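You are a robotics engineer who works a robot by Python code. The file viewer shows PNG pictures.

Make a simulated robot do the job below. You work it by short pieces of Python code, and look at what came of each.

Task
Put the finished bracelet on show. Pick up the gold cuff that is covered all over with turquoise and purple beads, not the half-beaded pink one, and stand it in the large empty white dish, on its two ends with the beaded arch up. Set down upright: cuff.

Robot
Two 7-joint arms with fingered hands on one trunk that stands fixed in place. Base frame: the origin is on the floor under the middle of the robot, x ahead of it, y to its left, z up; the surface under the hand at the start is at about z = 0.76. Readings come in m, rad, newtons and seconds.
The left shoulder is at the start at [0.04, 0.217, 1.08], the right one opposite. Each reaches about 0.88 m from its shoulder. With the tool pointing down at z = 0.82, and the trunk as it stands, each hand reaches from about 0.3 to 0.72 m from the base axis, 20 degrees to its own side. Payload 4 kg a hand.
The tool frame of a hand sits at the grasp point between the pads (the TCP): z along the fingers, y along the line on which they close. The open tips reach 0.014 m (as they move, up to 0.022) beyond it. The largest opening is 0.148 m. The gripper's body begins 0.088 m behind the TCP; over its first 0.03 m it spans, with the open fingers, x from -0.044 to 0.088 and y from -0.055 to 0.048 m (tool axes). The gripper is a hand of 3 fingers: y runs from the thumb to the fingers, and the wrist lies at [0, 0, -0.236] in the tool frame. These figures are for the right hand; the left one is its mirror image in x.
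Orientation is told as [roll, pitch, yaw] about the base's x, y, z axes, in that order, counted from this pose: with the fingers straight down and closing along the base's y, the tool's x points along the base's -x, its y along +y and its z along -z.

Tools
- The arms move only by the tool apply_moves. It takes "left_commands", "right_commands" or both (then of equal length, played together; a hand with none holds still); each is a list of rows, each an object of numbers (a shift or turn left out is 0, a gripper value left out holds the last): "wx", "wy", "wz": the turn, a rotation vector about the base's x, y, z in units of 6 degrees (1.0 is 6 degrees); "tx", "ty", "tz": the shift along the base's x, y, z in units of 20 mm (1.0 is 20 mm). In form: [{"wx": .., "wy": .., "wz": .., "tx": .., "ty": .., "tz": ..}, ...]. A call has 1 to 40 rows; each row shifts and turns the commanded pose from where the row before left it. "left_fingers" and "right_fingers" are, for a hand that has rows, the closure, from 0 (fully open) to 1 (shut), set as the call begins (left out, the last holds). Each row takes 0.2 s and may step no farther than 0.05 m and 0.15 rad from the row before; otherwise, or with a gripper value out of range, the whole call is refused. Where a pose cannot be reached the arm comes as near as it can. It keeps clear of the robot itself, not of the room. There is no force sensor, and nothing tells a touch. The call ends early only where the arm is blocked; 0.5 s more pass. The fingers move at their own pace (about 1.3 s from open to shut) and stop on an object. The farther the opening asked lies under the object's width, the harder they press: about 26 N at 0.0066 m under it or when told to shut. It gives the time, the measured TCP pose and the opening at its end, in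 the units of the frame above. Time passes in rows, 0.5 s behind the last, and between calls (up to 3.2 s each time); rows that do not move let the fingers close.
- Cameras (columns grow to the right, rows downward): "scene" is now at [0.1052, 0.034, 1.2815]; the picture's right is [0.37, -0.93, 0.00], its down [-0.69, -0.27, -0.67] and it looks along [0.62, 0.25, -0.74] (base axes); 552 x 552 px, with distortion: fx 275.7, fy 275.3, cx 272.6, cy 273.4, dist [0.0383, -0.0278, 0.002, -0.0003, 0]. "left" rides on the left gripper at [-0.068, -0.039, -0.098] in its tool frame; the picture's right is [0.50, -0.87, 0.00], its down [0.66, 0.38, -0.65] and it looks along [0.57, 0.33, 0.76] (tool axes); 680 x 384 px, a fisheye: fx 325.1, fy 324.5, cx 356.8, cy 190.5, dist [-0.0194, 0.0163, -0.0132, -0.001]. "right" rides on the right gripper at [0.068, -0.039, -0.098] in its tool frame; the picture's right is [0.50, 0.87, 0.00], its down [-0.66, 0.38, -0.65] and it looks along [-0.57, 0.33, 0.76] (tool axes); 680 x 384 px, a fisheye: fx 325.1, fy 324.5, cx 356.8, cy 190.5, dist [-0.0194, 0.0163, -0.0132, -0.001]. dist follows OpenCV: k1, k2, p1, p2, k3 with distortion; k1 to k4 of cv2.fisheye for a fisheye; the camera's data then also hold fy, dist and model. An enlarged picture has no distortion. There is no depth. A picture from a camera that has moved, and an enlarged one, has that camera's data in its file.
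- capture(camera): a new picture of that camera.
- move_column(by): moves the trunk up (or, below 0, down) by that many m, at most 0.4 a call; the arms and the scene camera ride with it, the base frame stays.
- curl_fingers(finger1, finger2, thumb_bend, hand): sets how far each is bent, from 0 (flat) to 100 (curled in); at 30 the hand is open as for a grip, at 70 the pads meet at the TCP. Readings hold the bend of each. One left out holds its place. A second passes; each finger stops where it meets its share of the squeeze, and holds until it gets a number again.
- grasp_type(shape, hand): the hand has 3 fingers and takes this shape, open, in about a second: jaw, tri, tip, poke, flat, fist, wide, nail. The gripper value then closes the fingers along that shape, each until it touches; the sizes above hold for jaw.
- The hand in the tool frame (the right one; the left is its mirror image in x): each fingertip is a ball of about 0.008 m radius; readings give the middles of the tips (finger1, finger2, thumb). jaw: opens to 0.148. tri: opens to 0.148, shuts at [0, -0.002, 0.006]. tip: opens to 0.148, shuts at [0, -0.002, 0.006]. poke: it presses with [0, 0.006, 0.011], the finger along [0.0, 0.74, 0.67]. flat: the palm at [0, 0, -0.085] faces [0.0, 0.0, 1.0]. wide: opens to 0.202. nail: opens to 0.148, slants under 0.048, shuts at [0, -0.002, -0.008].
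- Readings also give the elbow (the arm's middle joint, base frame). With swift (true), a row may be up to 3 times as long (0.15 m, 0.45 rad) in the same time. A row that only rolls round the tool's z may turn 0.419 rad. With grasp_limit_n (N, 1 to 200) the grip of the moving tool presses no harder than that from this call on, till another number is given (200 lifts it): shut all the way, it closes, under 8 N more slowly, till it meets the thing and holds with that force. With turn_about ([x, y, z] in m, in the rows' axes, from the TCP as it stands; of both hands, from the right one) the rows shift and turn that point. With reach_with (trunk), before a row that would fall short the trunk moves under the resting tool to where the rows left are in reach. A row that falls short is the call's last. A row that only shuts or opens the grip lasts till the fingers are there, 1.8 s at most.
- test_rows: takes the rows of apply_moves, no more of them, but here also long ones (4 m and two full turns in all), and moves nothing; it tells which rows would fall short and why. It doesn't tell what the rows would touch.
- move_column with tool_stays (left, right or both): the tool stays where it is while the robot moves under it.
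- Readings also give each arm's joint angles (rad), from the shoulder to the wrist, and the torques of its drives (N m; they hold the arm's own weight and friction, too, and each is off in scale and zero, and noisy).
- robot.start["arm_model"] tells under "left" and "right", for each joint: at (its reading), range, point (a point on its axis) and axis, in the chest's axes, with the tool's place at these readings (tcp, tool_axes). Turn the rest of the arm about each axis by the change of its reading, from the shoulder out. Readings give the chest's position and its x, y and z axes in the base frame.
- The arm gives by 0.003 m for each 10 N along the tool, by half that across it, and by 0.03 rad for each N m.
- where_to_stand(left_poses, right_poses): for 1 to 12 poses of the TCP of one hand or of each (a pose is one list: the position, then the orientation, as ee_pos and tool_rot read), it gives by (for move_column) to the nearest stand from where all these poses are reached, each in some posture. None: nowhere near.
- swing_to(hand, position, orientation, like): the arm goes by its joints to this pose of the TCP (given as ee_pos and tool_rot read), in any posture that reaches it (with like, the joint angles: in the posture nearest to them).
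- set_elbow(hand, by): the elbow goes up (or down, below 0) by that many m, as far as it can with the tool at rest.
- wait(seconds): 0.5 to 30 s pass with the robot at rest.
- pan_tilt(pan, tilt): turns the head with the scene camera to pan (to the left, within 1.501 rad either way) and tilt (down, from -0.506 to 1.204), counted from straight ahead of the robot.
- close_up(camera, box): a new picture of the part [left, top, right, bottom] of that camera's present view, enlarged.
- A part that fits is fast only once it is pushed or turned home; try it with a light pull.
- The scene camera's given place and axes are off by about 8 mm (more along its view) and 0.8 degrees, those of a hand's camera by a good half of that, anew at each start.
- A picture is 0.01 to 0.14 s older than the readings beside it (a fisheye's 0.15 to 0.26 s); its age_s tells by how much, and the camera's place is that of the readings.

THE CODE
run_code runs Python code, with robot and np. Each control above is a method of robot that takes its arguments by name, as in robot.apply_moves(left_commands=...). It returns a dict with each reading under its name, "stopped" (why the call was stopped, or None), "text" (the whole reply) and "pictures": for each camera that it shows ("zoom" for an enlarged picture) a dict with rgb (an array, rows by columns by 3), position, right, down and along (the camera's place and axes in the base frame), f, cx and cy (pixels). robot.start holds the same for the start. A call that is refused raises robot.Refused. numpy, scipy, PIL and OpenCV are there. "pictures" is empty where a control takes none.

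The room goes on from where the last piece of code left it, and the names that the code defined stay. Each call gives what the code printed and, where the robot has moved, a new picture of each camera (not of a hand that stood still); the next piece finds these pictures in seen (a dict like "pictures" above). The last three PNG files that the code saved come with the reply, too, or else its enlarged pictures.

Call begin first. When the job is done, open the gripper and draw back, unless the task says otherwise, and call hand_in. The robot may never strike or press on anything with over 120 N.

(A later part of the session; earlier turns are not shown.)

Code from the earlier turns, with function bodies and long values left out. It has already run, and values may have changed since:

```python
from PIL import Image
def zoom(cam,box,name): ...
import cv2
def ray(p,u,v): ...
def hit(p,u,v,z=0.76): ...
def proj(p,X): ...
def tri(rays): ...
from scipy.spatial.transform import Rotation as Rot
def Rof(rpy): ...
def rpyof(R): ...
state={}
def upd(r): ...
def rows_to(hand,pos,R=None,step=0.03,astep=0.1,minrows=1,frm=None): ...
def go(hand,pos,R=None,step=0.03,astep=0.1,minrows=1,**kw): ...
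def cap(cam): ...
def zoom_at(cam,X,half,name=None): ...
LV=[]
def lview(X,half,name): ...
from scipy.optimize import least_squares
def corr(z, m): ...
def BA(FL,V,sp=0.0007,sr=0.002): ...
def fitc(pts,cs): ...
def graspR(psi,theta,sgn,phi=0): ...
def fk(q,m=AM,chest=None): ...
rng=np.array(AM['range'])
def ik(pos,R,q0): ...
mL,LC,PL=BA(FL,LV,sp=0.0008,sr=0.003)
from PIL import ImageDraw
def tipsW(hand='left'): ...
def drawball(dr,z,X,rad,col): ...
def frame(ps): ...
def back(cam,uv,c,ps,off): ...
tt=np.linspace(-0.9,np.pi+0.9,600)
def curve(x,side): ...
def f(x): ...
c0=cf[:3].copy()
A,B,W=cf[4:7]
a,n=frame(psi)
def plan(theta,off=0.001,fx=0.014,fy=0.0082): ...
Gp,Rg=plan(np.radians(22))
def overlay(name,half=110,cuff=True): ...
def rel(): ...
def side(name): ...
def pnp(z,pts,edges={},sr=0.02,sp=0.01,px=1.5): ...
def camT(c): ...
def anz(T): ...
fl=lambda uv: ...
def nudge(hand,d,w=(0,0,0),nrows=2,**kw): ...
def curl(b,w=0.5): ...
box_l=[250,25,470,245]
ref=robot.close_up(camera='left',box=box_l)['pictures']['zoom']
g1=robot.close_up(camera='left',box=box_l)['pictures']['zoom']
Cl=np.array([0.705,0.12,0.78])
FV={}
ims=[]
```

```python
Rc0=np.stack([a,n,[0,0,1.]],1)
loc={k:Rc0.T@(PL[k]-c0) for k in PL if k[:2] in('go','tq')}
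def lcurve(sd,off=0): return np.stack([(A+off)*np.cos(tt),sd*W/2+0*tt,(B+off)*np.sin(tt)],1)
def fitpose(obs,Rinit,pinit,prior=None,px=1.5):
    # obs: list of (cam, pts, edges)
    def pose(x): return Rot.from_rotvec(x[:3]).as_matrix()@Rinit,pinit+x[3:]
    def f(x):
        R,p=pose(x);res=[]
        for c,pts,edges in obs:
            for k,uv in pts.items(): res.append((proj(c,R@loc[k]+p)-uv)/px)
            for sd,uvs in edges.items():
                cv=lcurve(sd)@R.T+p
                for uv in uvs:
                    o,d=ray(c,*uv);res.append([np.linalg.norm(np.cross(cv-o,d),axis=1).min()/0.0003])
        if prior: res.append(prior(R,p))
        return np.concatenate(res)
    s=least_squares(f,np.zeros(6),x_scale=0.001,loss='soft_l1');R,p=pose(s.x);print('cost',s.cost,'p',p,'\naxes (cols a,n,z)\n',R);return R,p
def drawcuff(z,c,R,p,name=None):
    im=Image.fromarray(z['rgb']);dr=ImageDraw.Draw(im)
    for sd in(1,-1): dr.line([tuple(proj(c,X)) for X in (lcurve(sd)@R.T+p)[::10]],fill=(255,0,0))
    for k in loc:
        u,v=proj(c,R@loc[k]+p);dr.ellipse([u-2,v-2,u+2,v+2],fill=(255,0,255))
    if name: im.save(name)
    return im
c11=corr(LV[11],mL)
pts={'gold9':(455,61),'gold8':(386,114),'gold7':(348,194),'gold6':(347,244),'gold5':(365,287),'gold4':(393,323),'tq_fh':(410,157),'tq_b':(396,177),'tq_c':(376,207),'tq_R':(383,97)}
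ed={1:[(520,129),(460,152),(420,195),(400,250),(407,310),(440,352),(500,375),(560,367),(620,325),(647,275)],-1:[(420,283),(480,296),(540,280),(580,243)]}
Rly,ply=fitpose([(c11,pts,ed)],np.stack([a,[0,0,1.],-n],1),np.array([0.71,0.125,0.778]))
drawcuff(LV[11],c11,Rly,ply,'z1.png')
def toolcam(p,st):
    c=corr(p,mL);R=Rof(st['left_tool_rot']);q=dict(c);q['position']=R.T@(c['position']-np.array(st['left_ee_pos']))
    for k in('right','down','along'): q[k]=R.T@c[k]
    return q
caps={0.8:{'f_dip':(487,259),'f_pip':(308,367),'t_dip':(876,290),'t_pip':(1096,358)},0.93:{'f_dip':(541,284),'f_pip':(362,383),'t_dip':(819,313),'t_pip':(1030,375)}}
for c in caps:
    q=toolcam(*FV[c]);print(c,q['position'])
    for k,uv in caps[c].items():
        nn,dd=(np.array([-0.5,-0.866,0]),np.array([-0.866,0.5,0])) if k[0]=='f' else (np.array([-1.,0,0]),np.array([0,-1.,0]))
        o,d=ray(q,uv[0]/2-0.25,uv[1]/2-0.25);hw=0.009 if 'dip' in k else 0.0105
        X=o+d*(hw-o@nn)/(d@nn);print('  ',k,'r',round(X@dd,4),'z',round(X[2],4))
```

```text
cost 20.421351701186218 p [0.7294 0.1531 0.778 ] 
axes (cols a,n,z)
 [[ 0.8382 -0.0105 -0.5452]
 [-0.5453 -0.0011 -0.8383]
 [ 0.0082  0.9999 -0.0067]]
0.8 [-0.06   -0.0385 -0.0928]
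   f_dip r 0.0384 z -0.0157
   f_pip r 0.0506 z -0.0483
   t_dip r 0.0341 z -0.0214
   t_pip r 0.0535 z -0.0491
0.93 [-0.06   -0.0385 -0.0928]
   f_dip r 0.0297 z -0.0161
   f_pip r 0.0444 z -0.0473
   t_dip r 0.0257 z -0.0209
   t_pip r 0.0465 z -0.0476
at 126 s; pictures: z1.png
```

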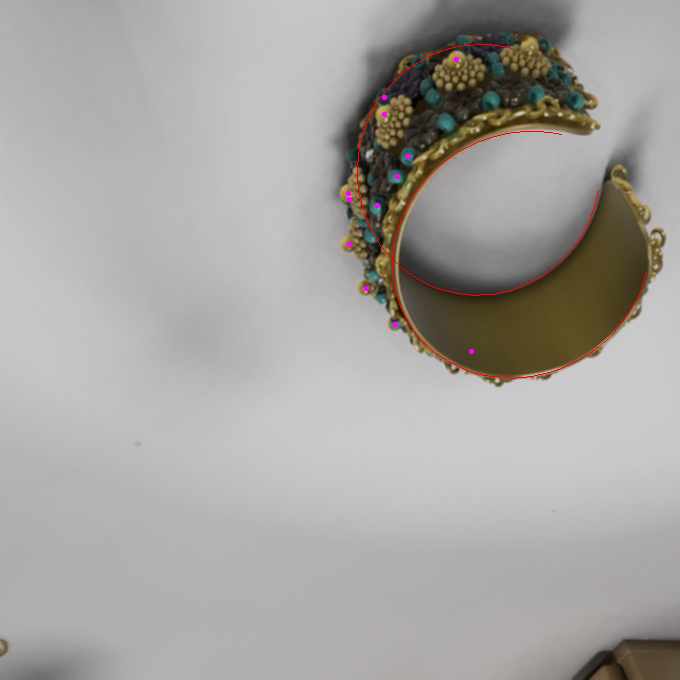

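```python
def hand_spheres(rf,rt):
    out=[]
    for nm,dv,r in [('f1',np.array([-0.866,0.5,0]),rf),('f2',np.array([0.866,0.5,0]),rf),('th',np.array([0,-1.,0]),rt)]:
        dip=(r+0.016,-0.017) if nm!='th' else (r+0.013,-0.020)
        pip=(0.045+(r-0.013)*0.72,-0.0475)
        ch=[((r+0.001,0.004),0.0085),((r+0.005,-0.002),0.010),(dip,0.010),(pip,0.0135),((0.034,-0.095),0.013)]
        for j in range(len(ch)-1):
            for s in np.linspace(0,1,5):
                rr=ch[j][0][0]*(1-s)+ch[j+1][0][0]*s;zz=ch[j][0][1]*(1-s)+ch[j+1][0][1]*s
                out.append((nm+str(j),dv*rr+[0,0,zz],ch[j][1]*(1-s)+ch[j+1][1]*s))
    out.append(('body',np.array([0,0,-0.125]),0.056));out.append(('wrist',np.array([0,0,-0.236]),0.07));out.append(('cam',np.array([-0.074,-0.042,-0.108]),0.028))
    return [o[0] for o in out],np.array([o[1] for o in out]),np.array([o[2] for o in out])
def wall_grasp(u,t,n0,th=0.0,leg=1):
    # u: ellipse parameter from the widest point; returns tool pose in cuff coords (a,n,z)
    P=np.array([leg*A*np.cos(u),0,B*np.sin(u)]);N=np.array([leg*np.cos(u)/A,0,np.sin(u)/B]);N/=np.linalg.norm(N)
    Tu=np.array([-leg*N[2],0,abs(N[0])]);nn=np.array([0,1.,0])
    z=-(nn*np.cos(t)+Tu*np.sin(t));y=N;R=np.stack([np.cross(y,z),y,z],1)
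    # thumb ball centre 8 mm inside the wall, at tool y=-0.012, z=0.003
    p=P+nn*n0-N*0.008-R@np.array([0,-0.012,0.003])
    return R,p,np.degrees(np.arcsin(N[2]))
prof=np.array([(r,0) for r in np.linspace(0,0.032,17)]+[(0.032+0.023*s,0.015*s) for s in np.linspace(0,1,14)]+[(0.056,0.014)]+[(r,-0.009) for r in np.linspace(0.05,0.4,120)])
def dish_clear(X,rad,ctr=(0,0),zf=-0.023):
    rr=np.hypot(X[:,0]-ctr[0],X[:,1]-ctr[1]);zz=X[:,2]-zf
    return np.min(np.hypot(rr[:,None]-prof[:,0],zz[:,None]-prof[:,1]),1)-rad
shell=np.array([[A*np.cos(u),nn,B*np.sin(u)] for u in np.linspace(-0.95,np.pi+0.95,120) for nn in np.linspace(-W/2,W/2,9)])
for u in [10,17,24,31,38]:
  for t in [30,35,40,45]:
    R,p,beta=wall_grasp(np.radians(u),np.radians(t),0.004);o=''
    for rf,rt in [(0.011,0.012),(0.019,0.018)]:
        nm,X,rad=hand_spheres(rf,rt);X=X@R.T+p
        ct=X[:,1]+W/2-rad;cd=dish_clear(X,rad);cs=np.linalg.norm(X[:,None]-shell,axis=2).min(1)-rad
        cs[[i for i,k in enumerate(nm) if k[-1]=='0']]=1
        o+=' | table %5.1f %s dish %5.1f %s cuff %5.1f %s'%(ct.min()*1e3,nm[ct.argmin()],cd.min()*1e3,nm[cd.argmin()],cs.min()*1e3,nm[cs.argmin()])
    print('u',u,'beta',round(beta),'t',t,o)
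```

```text
u 10 beta 13 t 30  | table   2.3 f10 dish  -4.2 f21 cuff   2.6 th1 | table  -1.2 f10 dish  -9.4 f21 cuff   6.9 th1
u 10 beta 13 t 35  | table   1.5 f10 dish  -2.1 f21 cuff   2.5 th1 | table  -2.4 f10 dish  -7.7 f21 cuff   5.4 th1
u 10 beta 13 t 40  | table   0.9 f10 dish  -0.3 f21 cuff   1.6 th1 | table  -3.6 f10 dish  -5.9 f20 cuff   3.8 th1
u 10 beta 13 t 45  | table   0.3 f10 dish   1.5 f21 cuff   0.2 th1 | table  -4.6 f10 dish  -4.7 f20 cuff   1.8 th1
u 17 beta 22 t 30  | table   2.3 f10 dish   1.4 f21 cuff   2.6 th1 | table  -1.2 f10 dish  -3.4 f20 cuff   8.0 th1
u 17 beta 22 t 35  | table   1.5 f10 dish   3.1 f21 cuff   2.6 th1 | table  -2.4 f10 dish  -2.2 f20 cuff   6.8 th1
u 17 beta 22 t 40  | table   0.9 f10 dish   4.8 f21 cuff   2.4 th1 | table  -3.6 f10 dish  -0.9 f20 cuff   5.3 th1
u 17 beta 22 t 45  | table   0.3 f10 dish   6.2 f21 cuff   1.3 th1 | table  -4.6 f10 dish   0.6 f20 cuff   3.3 th1
u 24 beta 30 t 30  | table   2.3 f10 dish   5.5 th2 cuff   2.7 th1 | table  -1.2 f10 dish   2.3 f20 cuff   8.4 th1
u 24 beta 30 t 35  | table   1.5 f10 dish   8.3 f21 cuff   2.7 th1 | table  -2.4 f10 dish   3.4 f20 cuff   8.1 th1
u 24 beta 30 t 40  | table   0.9 f10 dish   9.7 f21 cuff   2.5 th1 | table  -3.6 f10 dish   4.7 f20 cuff   6.7 th1
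u 24 beta 30 t 45  | table   0.3 f10 dish  10.8 f20 cuff   2.3 th1 | table  -4.6 f10 dish   6.0 f20 cuff   4.6 th2
u 31 beta 38 t 30  | table   2.3 f10 dish   1.3 th2 cuff   2.8 th1 | table  -1.2 f10 dish  -1.5 th2 cuff   8.5 th1
u 31 beta 38 t 35  | table   1.5 f10 dish   4.4 th2 cuff   2.7 th1 | table  -2.4 f10 dish   1.5 th2 cuff   8.4 th1
u 31 beta 38 t 40  | table   0.9 f10 dish   7.4 th2 cuff   2.6 th1 | table  -3.6 f10 dish   4.4 th2 cuff   8.0 th1
u 31 beta 38 t 45  | table   0.3 f10 dish  10.2 th2 cuff   2.5 th1 | table  -4.6 f10 dish   7.1 th2 cuff   5.7 th2
u 38 beta 46 t 30  | table   2.3 f10 dish  -2.5 th2 cuff   2.8 th1 | table  -1.2 f10 dish  -5.7 th2 cuff   8.7 th1
u 38 beta 46 t 35  | table   1.5 f10 dish   0.3 th2 cuff   2.8 th1 | table  -2.4 f10 dish  -3.1 th2 cuff   8.6 th1
u 38 beta 46 t 40  | table   0.9 f10 dish   2.9 th2 cuff   2.7 th1 | table  -3.6 f10 dish  -0.5 th2 cuff   8.5 th1
u 38 beta 46 t 45  | table   0.3 f10 dish   5.3 th2 cuff   2.6 th1 | table  -4.6 f10 dish   1.9 th2 cuff   6.7 th2
at 126 s; pictures: none, as the robot has not moved
```

```python
from scipy.spatial.transform import Slerp
Rl,pl,beta=wall_grasp(np.radians(24),np.radians(35),0.0045)
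hh=np.array([Rly[0,2],Rly[1,2],0]);hh/=np.linalg.norm(hh);up=np.array([0,0,1.]);Rly=np.stack([np.cross(up,hh),up,hh],1)
Rpick=Rly@Rl;Ppick=Rly@pl+ply;print(Ppick,rpyof(Rpick))
print(robot.where_to_stand(left_poses=[list(Ppick)+list(rpyof(Rpick)),list(Ppick+[0,0,0.04])+list(rpyof(Rpick))])['text'])
print(robot.test_rows(left_commands=rows_to('left',Ppick+[0,0,0.05],Rpick)+rows_to('left',Ppick,Rpick,frm=(Ppick+[0,0,0.05],Rpick)))['text'])
def follow(q,p0,Ra,p1,Rb,nn=12):
    sl=Slerp([0,1],Rot.from_matrix([Ra,Rb]));mm=9;em=0
    for s in np.linspace(0,1,nn):
        q,e=ik(p0*(1-s)+p1*s,sl(s).as_matrix(),q);em=max(em,e);mm=min(mm,(q-rng[:,0]).min(),(rng[:,1]-q).min())
    return q,em,mm
qp,e,mm=follow(np.array(state['left_joint angles']),np.array(state['left_ee_pos']),Rof(state['left_tool_rot']),Ppick,Rpick);print('pick',qp.round(2),e,mm)
Dc=np.array([0.439,0.4053,0.7746])
for azd in [-90,-70,-45,-20,0,25,50,75]:
    Rz=Rot.from_euler('z',azd+70.7,degrees=True).as_matrix();Rp=Rz@Rl;Pp=Rz@pl+Dc+[0,0,0.023]
    q,e,mm=follow(qp,Ppick+[0,0,0.05],Rpick,Pp,Rp)
    print(azd,q.round(2),round(e,3),round(mm,2),'elbow',fk(q)[2][3],'ang',np.degrees(Rot.from_matrix(Rp@Rpick.T).magnitude()).round())
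```

```text
[0.7476 0.126  0.7849] [ 0.      0.6109 -2.6772]
by: -0.1
every row is in reach
left fingertips at the last pose, as now bent (base frame): [[0.747, 0.117, 0.775], [0.763, 0.126, 0.788], [0.746, 0.139, 0.781]]
pick [ 1.38  0.11 -1.52  0.84 -2.77  1.51  2.45] 3.871893660401248e-07 0.0968973396433288
-90 [ 0.91  1.08 -0.94  0.96 -1.49  2.05  1.61] 0.0 0.13 elbow [0.2062 0.5249 0.9744] ang 91.0
-70 [ 0.49  1.24 -0.57  1.3  -1.21  1.5   2.1 ] 0.0 0.13 elbow [0.1273 0.5546 0.9723] ang 95.0
-45 [-0.28  1.28  0.1   1.7  -1.15  0.87  2.68] 0.0 0.0 elbow [0.0428 0.5663 0.9758] ang 104.0
-20 [-0.    0.46  0.71  2.05 -2.53  1.73  3.  ] 0.0 0.0 elbow [0.0623 0.395  0.7615] ang 116.0
0 [ 0.05  0.18  0.86  2.23 -2.86  1.8   3.  ] 5.005 0.0 elbow [0.0792 0.3025 0.7261] ang 128.0
25 [ 0.06 -0.24  1.02  2.32 -2.86  1.38  3.  ] 12.097 0.0 elbow [0.0769 0.1546 0.7203] ang 144.0
50 [ 0.2  -0.4   1.16  2.26 -2.86  1.09  3.  ] 18.421 0.0 elbow [0.1213 0.0982 0.742 ] ang 162.0
75 [ 1.86 -0.4   2.57  2.21 -2.52  0.58  1.62] 22.932 0.0 elbow [0.3774 0.0872 1.1515] ang 179.0
at 126 s; pictures: scene
```

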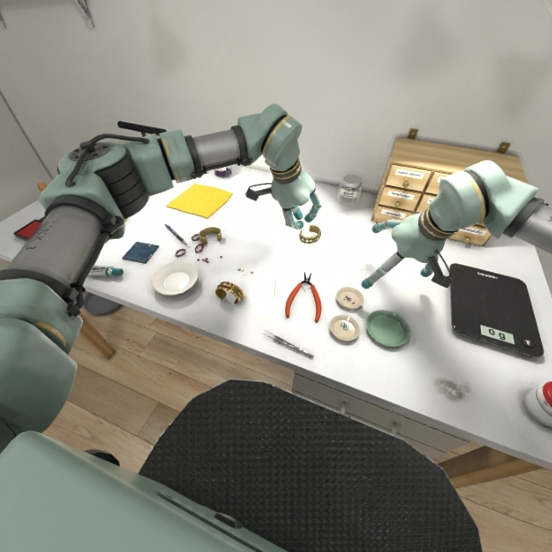

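```python
az=np.radians(45)
Rr=Rot.from_rotvec(np.radians(22)*np.array([np.sin(az),-np.cos(az),0])).as_matrix()@Rof([0,0,0.26])
r=go('right',[0.63,-0.10,0.86],Rr)
r=upd(robot.move_column(by=-0.08,tool_stays='both'));print(r['stopped'],r['chest position'],r['left_ee_pos'],r['right_ee_pos'],r['right_elbow'])
print(robot.test_rows(left_commands=rows_to('left',Ppick+[0,0,0.05],Rpick)+rows_to('left',Ppick,Rpick,frm=(Ppick+[0,0,0.05],Rpick)))['text'])
upd(robot.apply_moves(left_commands=[{'tx':0}]*5,left_fingers=0.84))
r=go('left',Ppick+[0,0,0.05],Rpick,step=0.015,astep=0.08);print(r['left_joint angles'],r['left_fingertips'])
z=robot.close_up(camera='left',box=[220,0,480,260])['pictures']['zoom'];h1=z
drawcuff(z,corr(z,mL),Rly,ply,'z1.png')
p,zr=zoom_at('right',ply+[0,0,0.02],65);Image.fromarray(zr['rgb'][::-1,::-1]).save('z2.png')
```

```text
right [ 0.6298 -0.1003  0.8588] [ 0.202 -0.334  0.22 ] open 0.1478 elbow [0.374, -0.371, 1.0759]
None [0.006, 0.0005, 1.0002] [0.6644, 0.1632, 0.8761] [0.6311, -0.1001, 0.8605] [0.3744, -0.3649, 1.045]
every row is in reach
left fingertips at the last pose, as now bent (base frame): [[0.745, 0.118, 0.772], [0.761, 0.128, 0.786], [0.744, 0.14, 0.779]]
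left [0.7469 0.1235 0.8352] [-0.001  0.611 -2.67 ] open 0.0235 elbow [0.4029, 0.2403, 1.0383]
[1.665, 0.147, -1.684, 0.944, -2.524, 1.639, 2.412] [[-0.017, 0.0098, 0.0065], [0.0167, 0.0096, 0.006], [0.0005, -0.0198, 0.0058]]
at 134 s; pictures: scene, right, left, z1.png, z2.png
```

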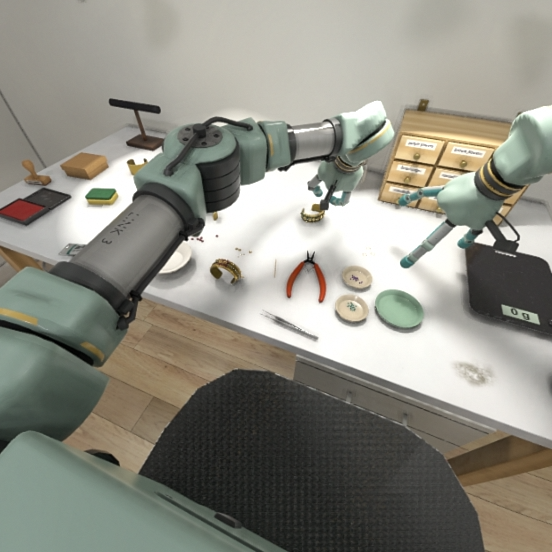

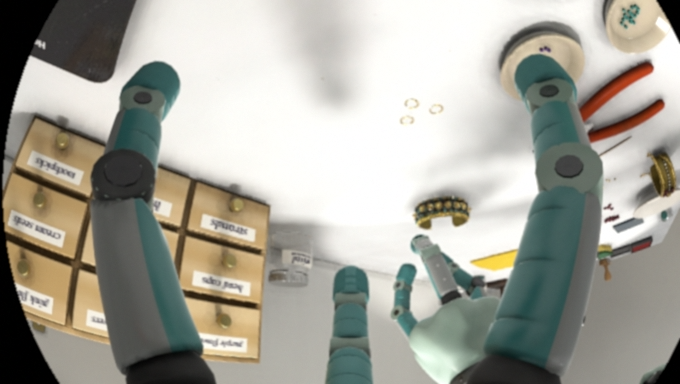

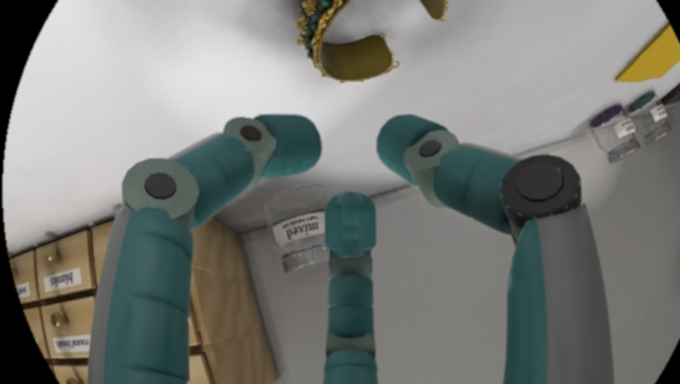

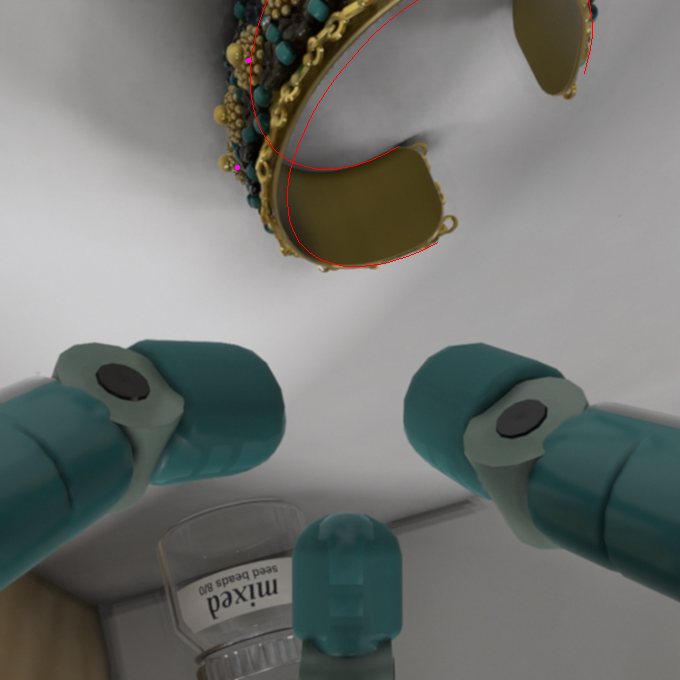

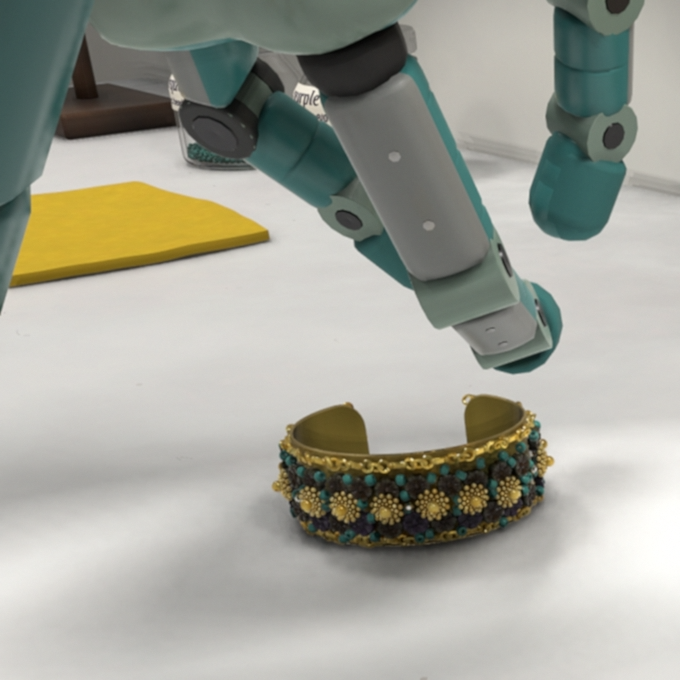

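```python
nudge('left',[0,0,-0.028],nrows=4,left_fingers=0.86)
def look(tag=''):
    z=robot.close_up(camera='left',box=[240,20,480,260])['pictures']['zoom'];z['ee']=np.array(state['left_ee_pos']);z['rot']=np.array(state['left_tool_rot'])
    p,zr=zoom_at('right',np.array(state['left_ee_pos'])+[-0.005,0.01,-0.005],50)
    Image.fromarray(np.hstack([z['rgb'],zr['rgb'][::-1,::-1]])).save('z1.png');return z,zr
h2,zr=look()
drawcuff(h2,corr(h2,mL),Rly,ply,'z2.png');print(state['left_fingertips'])
```

```text
left [0.7472 0.1251 0.8068] [-0.001  0.613 -2.671] open 0.0206 None
[[-0.0159, 0.0085, 0.0058], [0.0152, 0.0088, 0.0068], [0.0002, -0.0193, 0.006]]
at 136 s; pictures: scene, left, z1.png, z2.png
```

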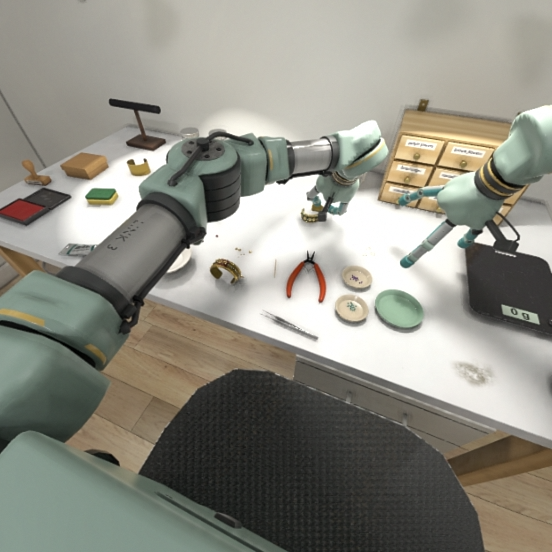

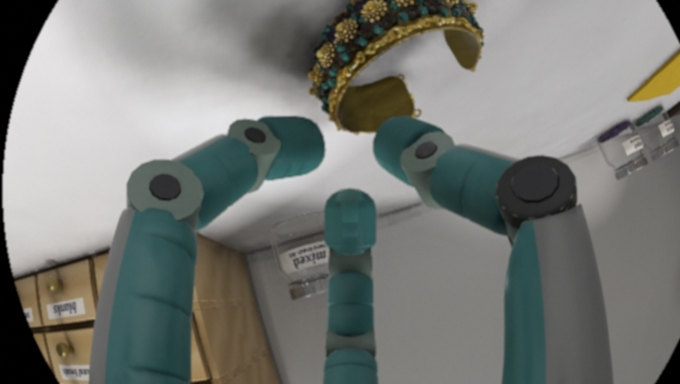

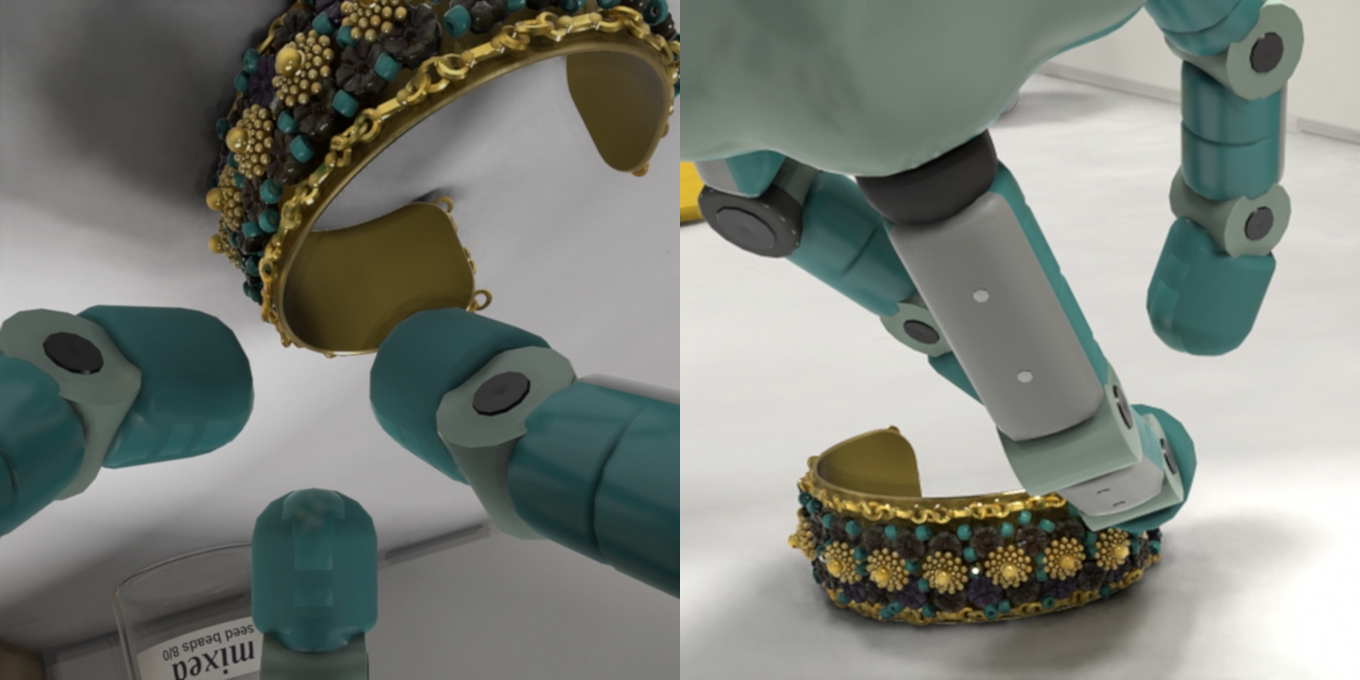

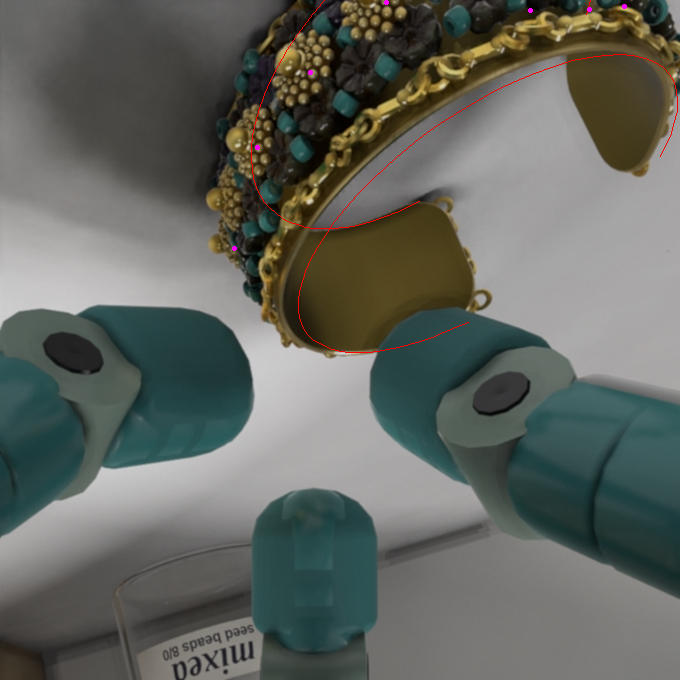

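```python
def tcam(z): return toolcam(z,{'left_tool_rot':z['rot'],'left_ee_pos':z['ee']})
def intool(z,pts,ed,Ri,pi,flat=True):
    Rt=Rof(z['rot'])
    pr=(lambda R,p:(Rt@R[:,1])[:2]/0.004) if flat else None
    return fitpose([(tcam(z),pts,ed)],Ri,pi,prior=pr)
Rt=Rof(h2['rot'])
Ri,pi=intool(h2,{'gold5':(289,61),'gold4':(237,140),'gold2':(216,244)},{1:[(560,55),(480,78),(400,125),(330,190),(290,255),(285,305),(310,345),(350,353),(620,50),(665,80)],-1:[(330,232),(370,222),(410,206)]},Rt.T@Rly,Rt.T@(ply-h2['ee']))
drawcuff(h2,tcam(h2),Ri,pi,'z1.png')
ptool=-Ri.T@pi
print('tool in cuff',ptool,'wanted',pl,'world move',Rt@Ri@(pl-ptool),'rot err',Rot.from_matrix(Rt@Ri@Rl@Rt.T).as_rotvec())
print('cuff world',Rt@pi+h2['ee'])
```

```text
cost 14.600165060758298 p [-0.0212 -0.0314  0.02  ] 
axes (cols a,n,z)
 [[ 0.406   0.5624 -0.7203]
 [ 0.8716 -0.0013  0.4903]
 [ 0.2748 -0.8269 -0.4907]]
tool in cuff [0.0305 0.0285 0.0099] wanted [0.03   0.007  0.0128] world move [-0.0017 -0.002  -0.0216] rot err [ 0.0052 -0.0126 -0.0174]
cuff world [0.7277 0.1505 0.7782]
at 136 s; pictures: z1.png
```

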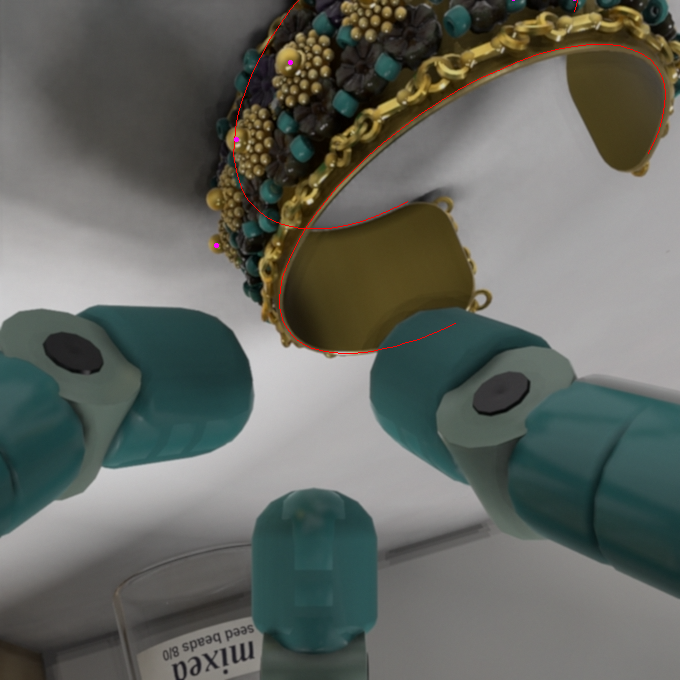

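```python
nudge('left',[-0.0017,-0.002,0],nrows=1)
nudge('left',[0,0,-0.018],nrows=5,left_fingers=0.88)
h3,zr=look();print(state['left_fingertips'])
zs_=zoom('scene',[295,185,355,245],'z2.png')
```

```text
left [0.7453 0.1222 0.8074] [ 0.     0.61  -2.669] open 0.0204 None
left [0.7451 0.1239 0.7892] [ 0.     0.612 -2.67 ] open 0.0172 None
[[-0.0144, 0.0086, 0.006], [0.0148, 0.0094, 0.0064], [0.0001, -0.0167, 0.006]]
at 138 s; pictures: scene, left, z1.png, z2.png
```

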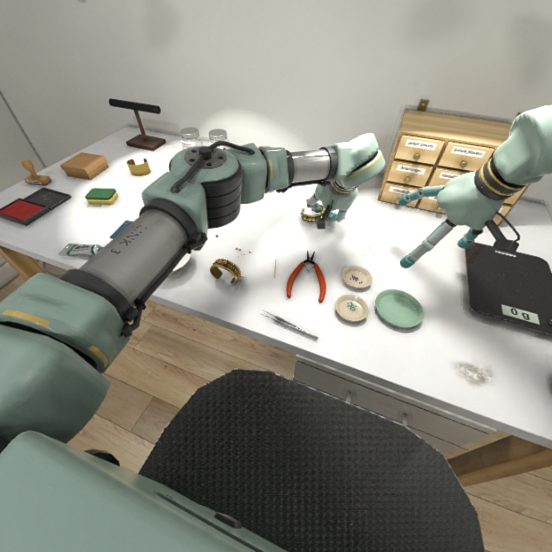

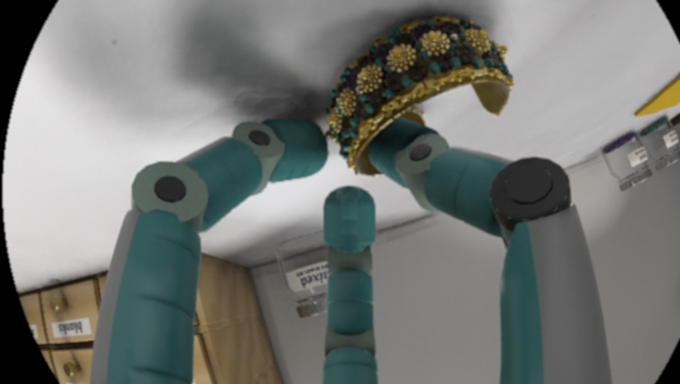

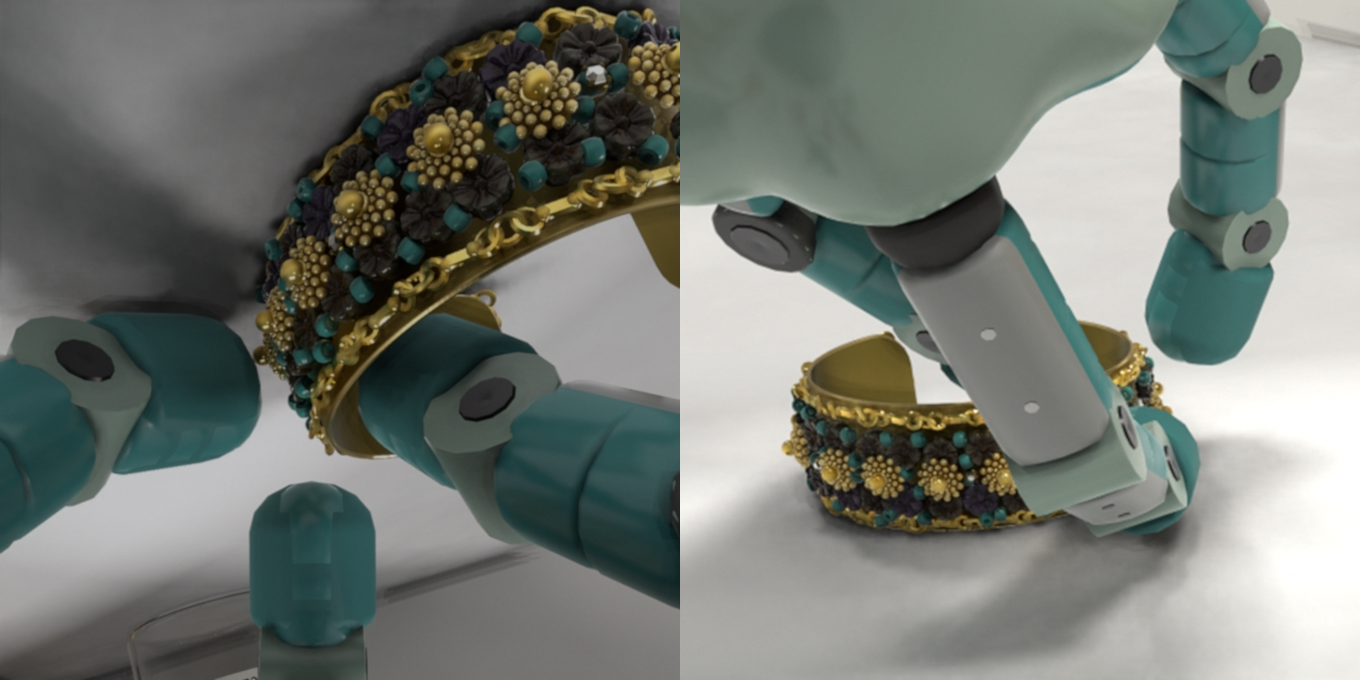

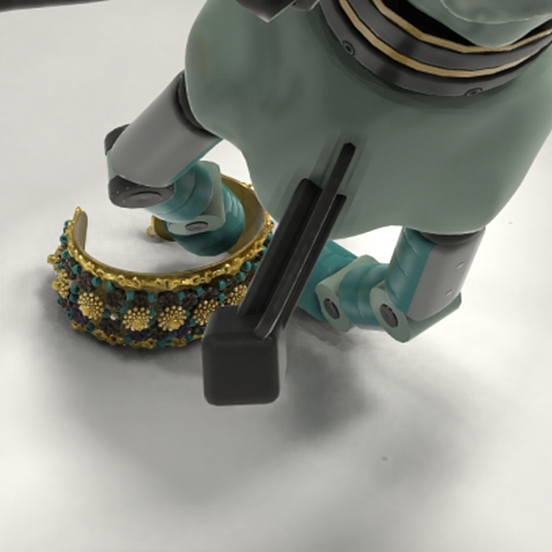

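```python
Rt=Rof(state['left_tool_rot'])
Rl2,pl2,_=wall_grasp(np.radians(24),np.radians(33),0.0045)
w=Rot.from_matrix((Rly@Rl2)@(Rly@Rl).T).as_rotvec();print(w)
nudge('left',Rt[:,1]*0.0005,w=w,nrows=4,left_fingers=0.915,grasp_limit_n=10)
nudge('left',[0,0,-0.0038],nrows=3)
h4,zr=look();print(state['left_fingertips'])
```

```text
[-0.0156  0.0312 -0.    ]
left [0.7448 0.1221 0.788 ] [ 0.004  0.579 -2.666] open 0.012 None
left [0.7464 0.1222 0.7858] [ 0.004  0.579 -2.666] open 0.012 None
[[-0.0131, 0.0064, 0.0056], [0.0126, 0.0069, 0.0063], [-0.0001, -0.0141, 0.0056]]
at 141 s; pictures: scene, left, z1.png
```

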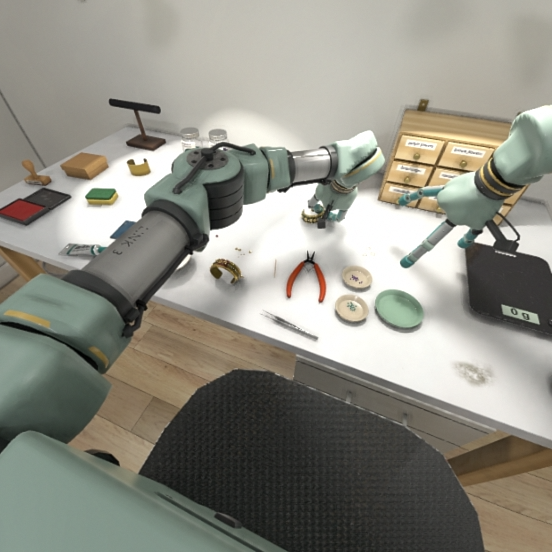

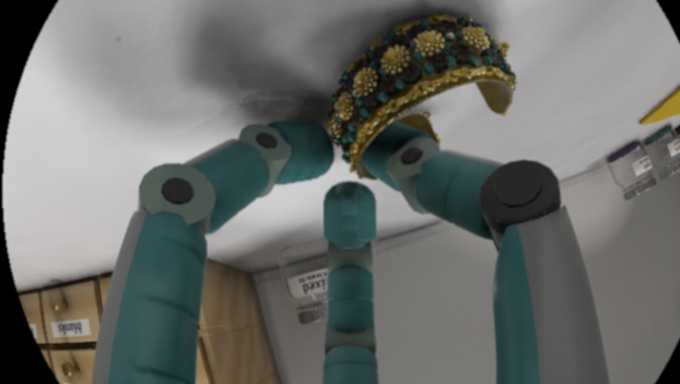

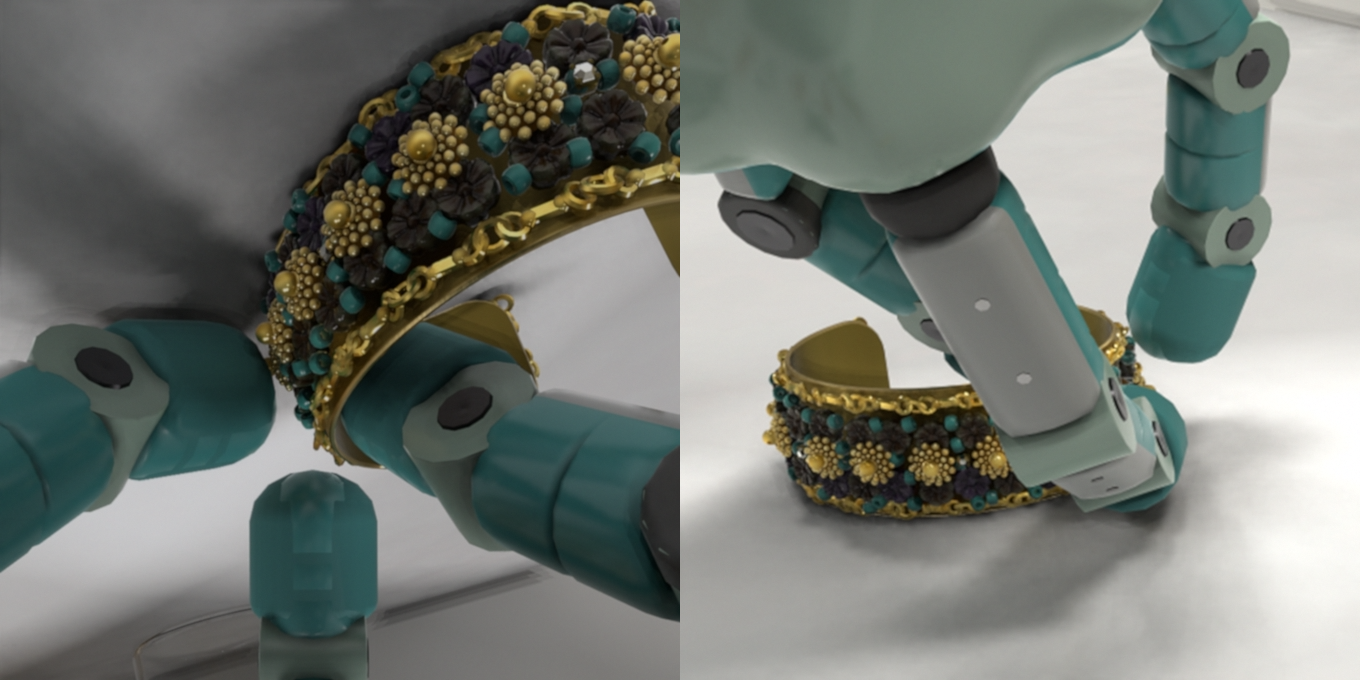

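```python
nudge('left',[0,0,-0.0012],nrows=2)
r=nudge('left',[0,0,0],nrows=6,left_fingers=1.0,grasp_limit_n=10)
upd(robot.wait(seconds=1))
h5,zr=look();print(state['left_fingertips'],state['left_bend'],state['left_opening'])
```

```text
left [0.7452 0.124  0.7833] [ 0.004  0.579 -2.666] open 0.012 None
left [0.7454 0.124  0.7834] [ 0.004  0.579 -2.666] open 0.0043 None
[[-0.0064, 0.0042, 0.0039], [0.0063, 0.0054, 0.0051], [0.0002, -0.0085, 0.0061]] [71.0, 70.0, 69.0] 0.0044
at 144 s; pictures: scene, left, z1.png
```

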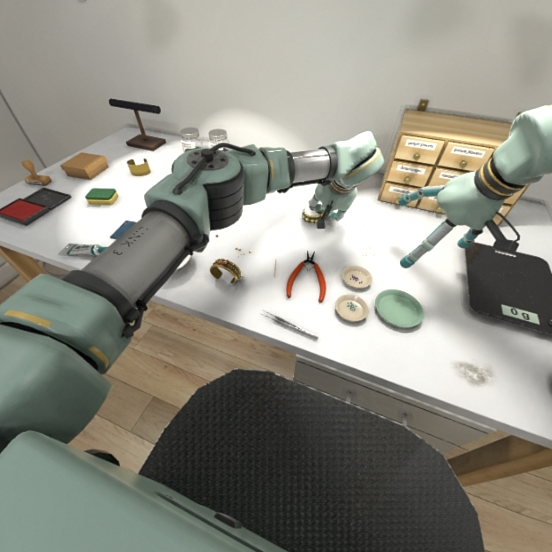

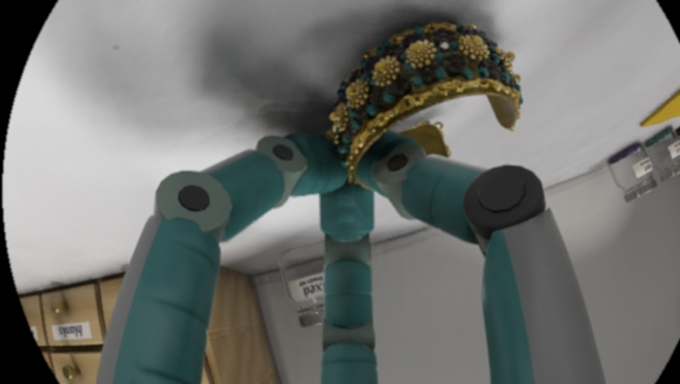

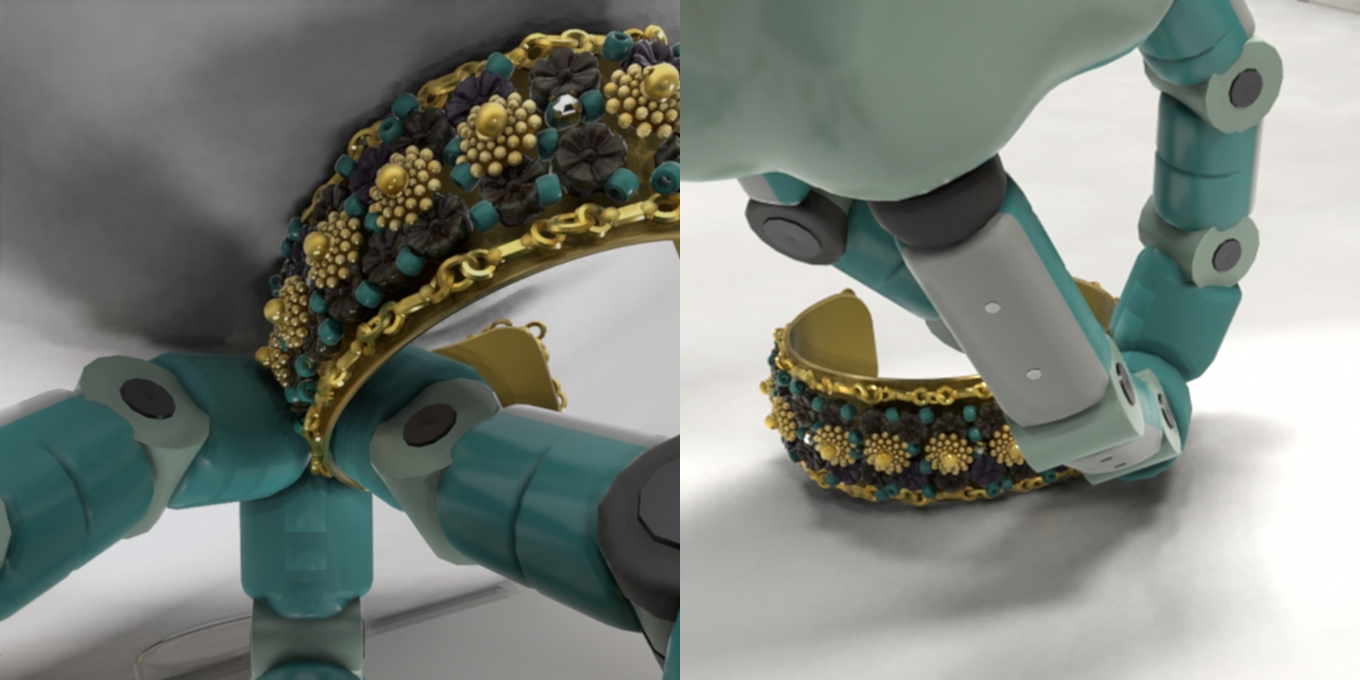

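```python
nudge('left',[0,0,0.015],nrows=6)
upd(robot.wait(seconds=1))
def look2():
    z=robot.close_up(camera='left',box=[300,0,550,250])['pictures']['zoom'];z['ee']=np.array(state['left_ee_pos']);z['rot']=np.array(state['left_tool_rot']);return z
h6=look2();p,zr=zoom_at('right',np.array(state['left_ee_pos'])+[-0.01,0.015,-0.005],50)
Image.fromarray(h6['rgb']).save('z1.png');Image.fromarray(zr['rgb'][::-1,::-1]).save('z2.png');print(state['left_fingertips'],state['left_bend'],state['left_opening'])
```

```text
left [0.7447 0.1219 0.8002] [ 0.003  0.579 -2.668] open 0.0041 None
[[-0.0067, 0.0047, 0.0051], [0.0062, 0.0049, 0.0046], [0.0002, -0.0085, 0.0061]] [70.0, 70.0, 69.0] 0.0041
at 147 s; pictures: scene, left, z1.png, z2.png
```

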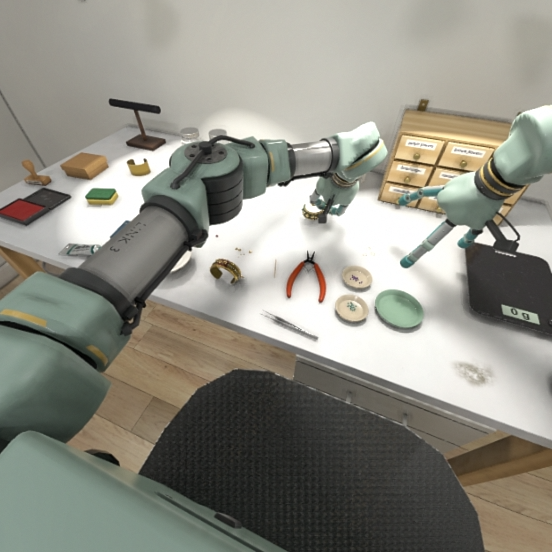

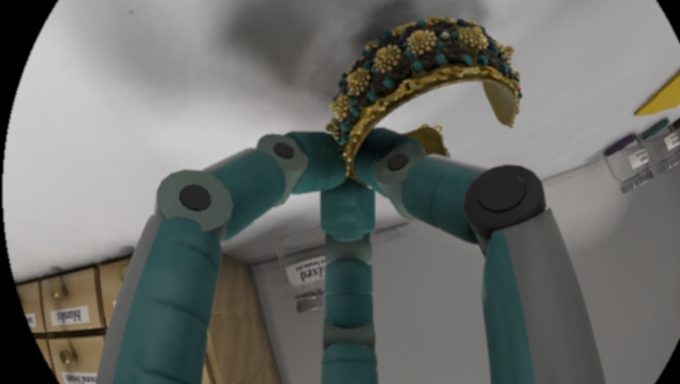

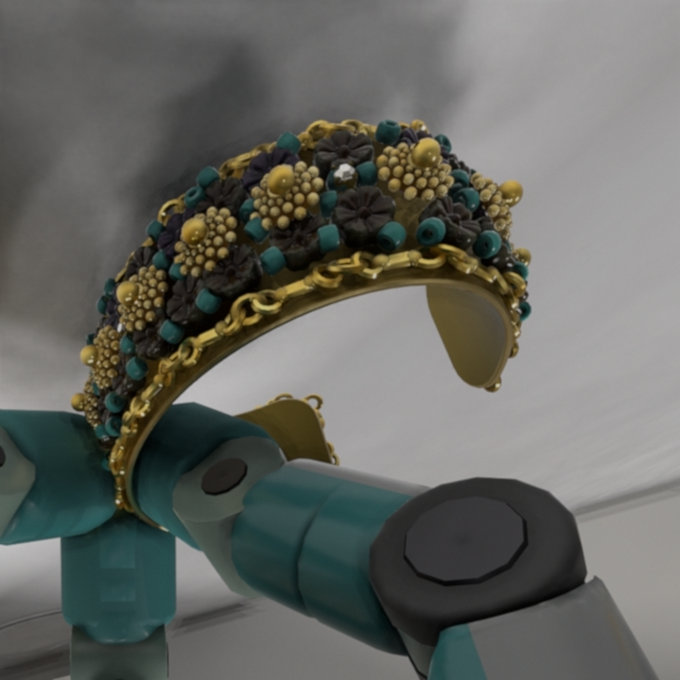

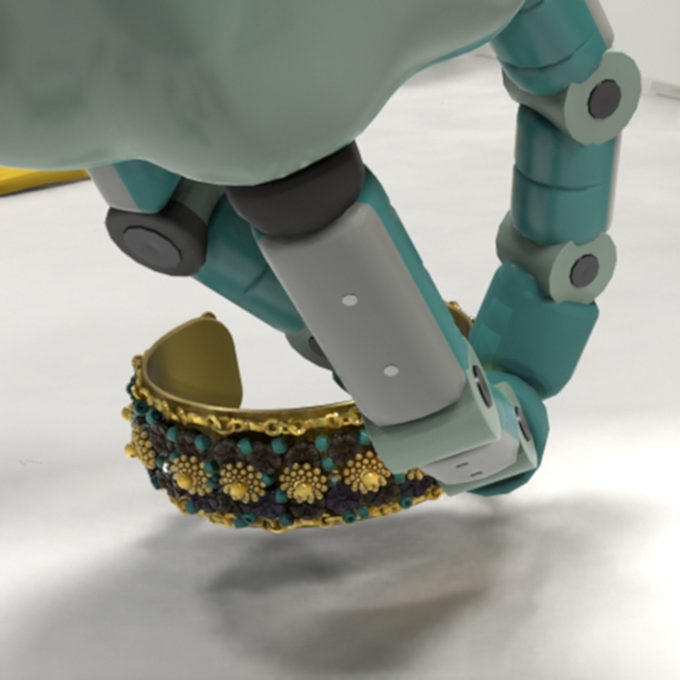

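```python
pts6={'gold9':(511,191),'gold8':(426,152),'gold7':(280,180),'gold6':(193,231),'gold5':(127,292),'gold4':(88,354),'tq_fh':(431,232),'tq_b':(391,237),'tq_c':(328,238),'tq_R':(388,131),'tq_pair':(208,177)}
Rh,ph=intool(h6,pts6,{1:[(430,285),(380,291),(300,313),(220,360),(160,420),(134,480),(145,518),(490,300),(505,340)]},Ri,-Rl2.T@pl2,flat=False)
print('rot vs plan (tool axes, deg)',np.degrees(Rot.from_matrix(Rh@Rl2).as_rotvec()),'tool in cuff',-Rh.T@ph)
def track(z0,z1,pts,win=41):
    g0=cv2.GaussianBlur(cv2.cvtColor(z0['rgb'],cv2.COLOR_RGB2GRAY),(0,0),1.0);g1=cv2.GaussianBlur(cv2.cvtColor(z1['rgb'],cv2.COLOR_RGB2GRAY),(0,0),1.0)
    out={}
    for k,(u,v) in pts.items():
        u=int(round(u));v=int(round(v));h=20;S_=60
        t=g0[max(v-h,0):v+h+1,max(u-h,0):u+h+1];x0=max(u-h-S_,0);y0=max(v-h-S_,0)
        m=cv2.matchTemplate(g1[y0:v+h+S_+1,x0:u+h+S_+1],t,cv2.TM_CCOEFF_NORMED);_,mx,_,(i,j)=cv2.minMaxLoc(m)
        out[k]=(x0+i+min(h,u),y0+j+min(h,v),round(mx,2))
    return out
upd(robot.wait(seconds=3));h7=look2()
print({k:(v[0]-pts6[k][0],v[1]-pts6[k][1],v[2]) for k,v in track(h6,h7,pts6).items()})
nudge('left',[0,0,0],nrows=4,left_fingers=1.0,grasp_limit_n=18)
upd(robot.wait(seconds=1));h8=look2()
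print({k:(v[0]-pts6[k][0],v[1]-pts6[k][1],v[2]) for k,v in track(h6,h8,pts6).items()})
print(state['left_fingertips'],state['left_bend'],state['left_opening'])
drawcuff(h8,tcam(h8),Rh,ph,'z1.png')
```

```text
cost 11.885827580755212 p [-0.0094 -0.0329  0.0013] 
axes (cols a,n,z)
 [[ 0.5189  0.4199 -0.7446]
 [ 0.796   0.0803  0.5999]
 [ 0.3117 -0.904  -0.2926]]
rot vs plan (tool axes, deg) [ 7.2514  8.3416 -3.5931] tool in cuff [0.0307 0.0078 0.0131]
{'gold9': (1, 3, 1.0), 'gold8': (1, 3, 0.98), 'gold7': (0, 3, 0.99), 'gold6': (-1, 3, 0.98), 'gold5': (-1, 2, 0.99), 'gold4': (-1, 1, 0.98), 'tq_fh': (0, 4, 0.99), 'tq_b': (0, 4, 1.0), 'tq_c': (-1, 4, 0.99), 'tq_R': (1, 2, 0.99), 'tq_pair': (0, 2, 0.99)}
left [0.7447 0.1218 0.8   ] [ 0.003  0.579 -2.668] open 0.0048 None
{'gold9': (7, 13, 0.97), 'gold8': (4, 9, 0.93), 'gold7': (1, 5, 0.96), 'gold6': (0, 3, 0.96), 'gold5': (0, 1, 0.88), 'gold4': (0, 0, 0.93), 'tq_fh': (0, 10, 0.96), 'tq_b': (-2, 9, 0.99), 'tq_c': (-3, 7, 0.96), 'tq_R': (6, 9, 0.97), 'tq_pair': (4, 3, 0.93)}
[[-0.006, 0.0047, 0.0048], [0.0064, 0.0055, 0.0042], [0.0001, -0.0096, 0.0042]] [70.0, 71.0, 69.0] 0.0052
at 152 s; pictures: scene, z1.png
```

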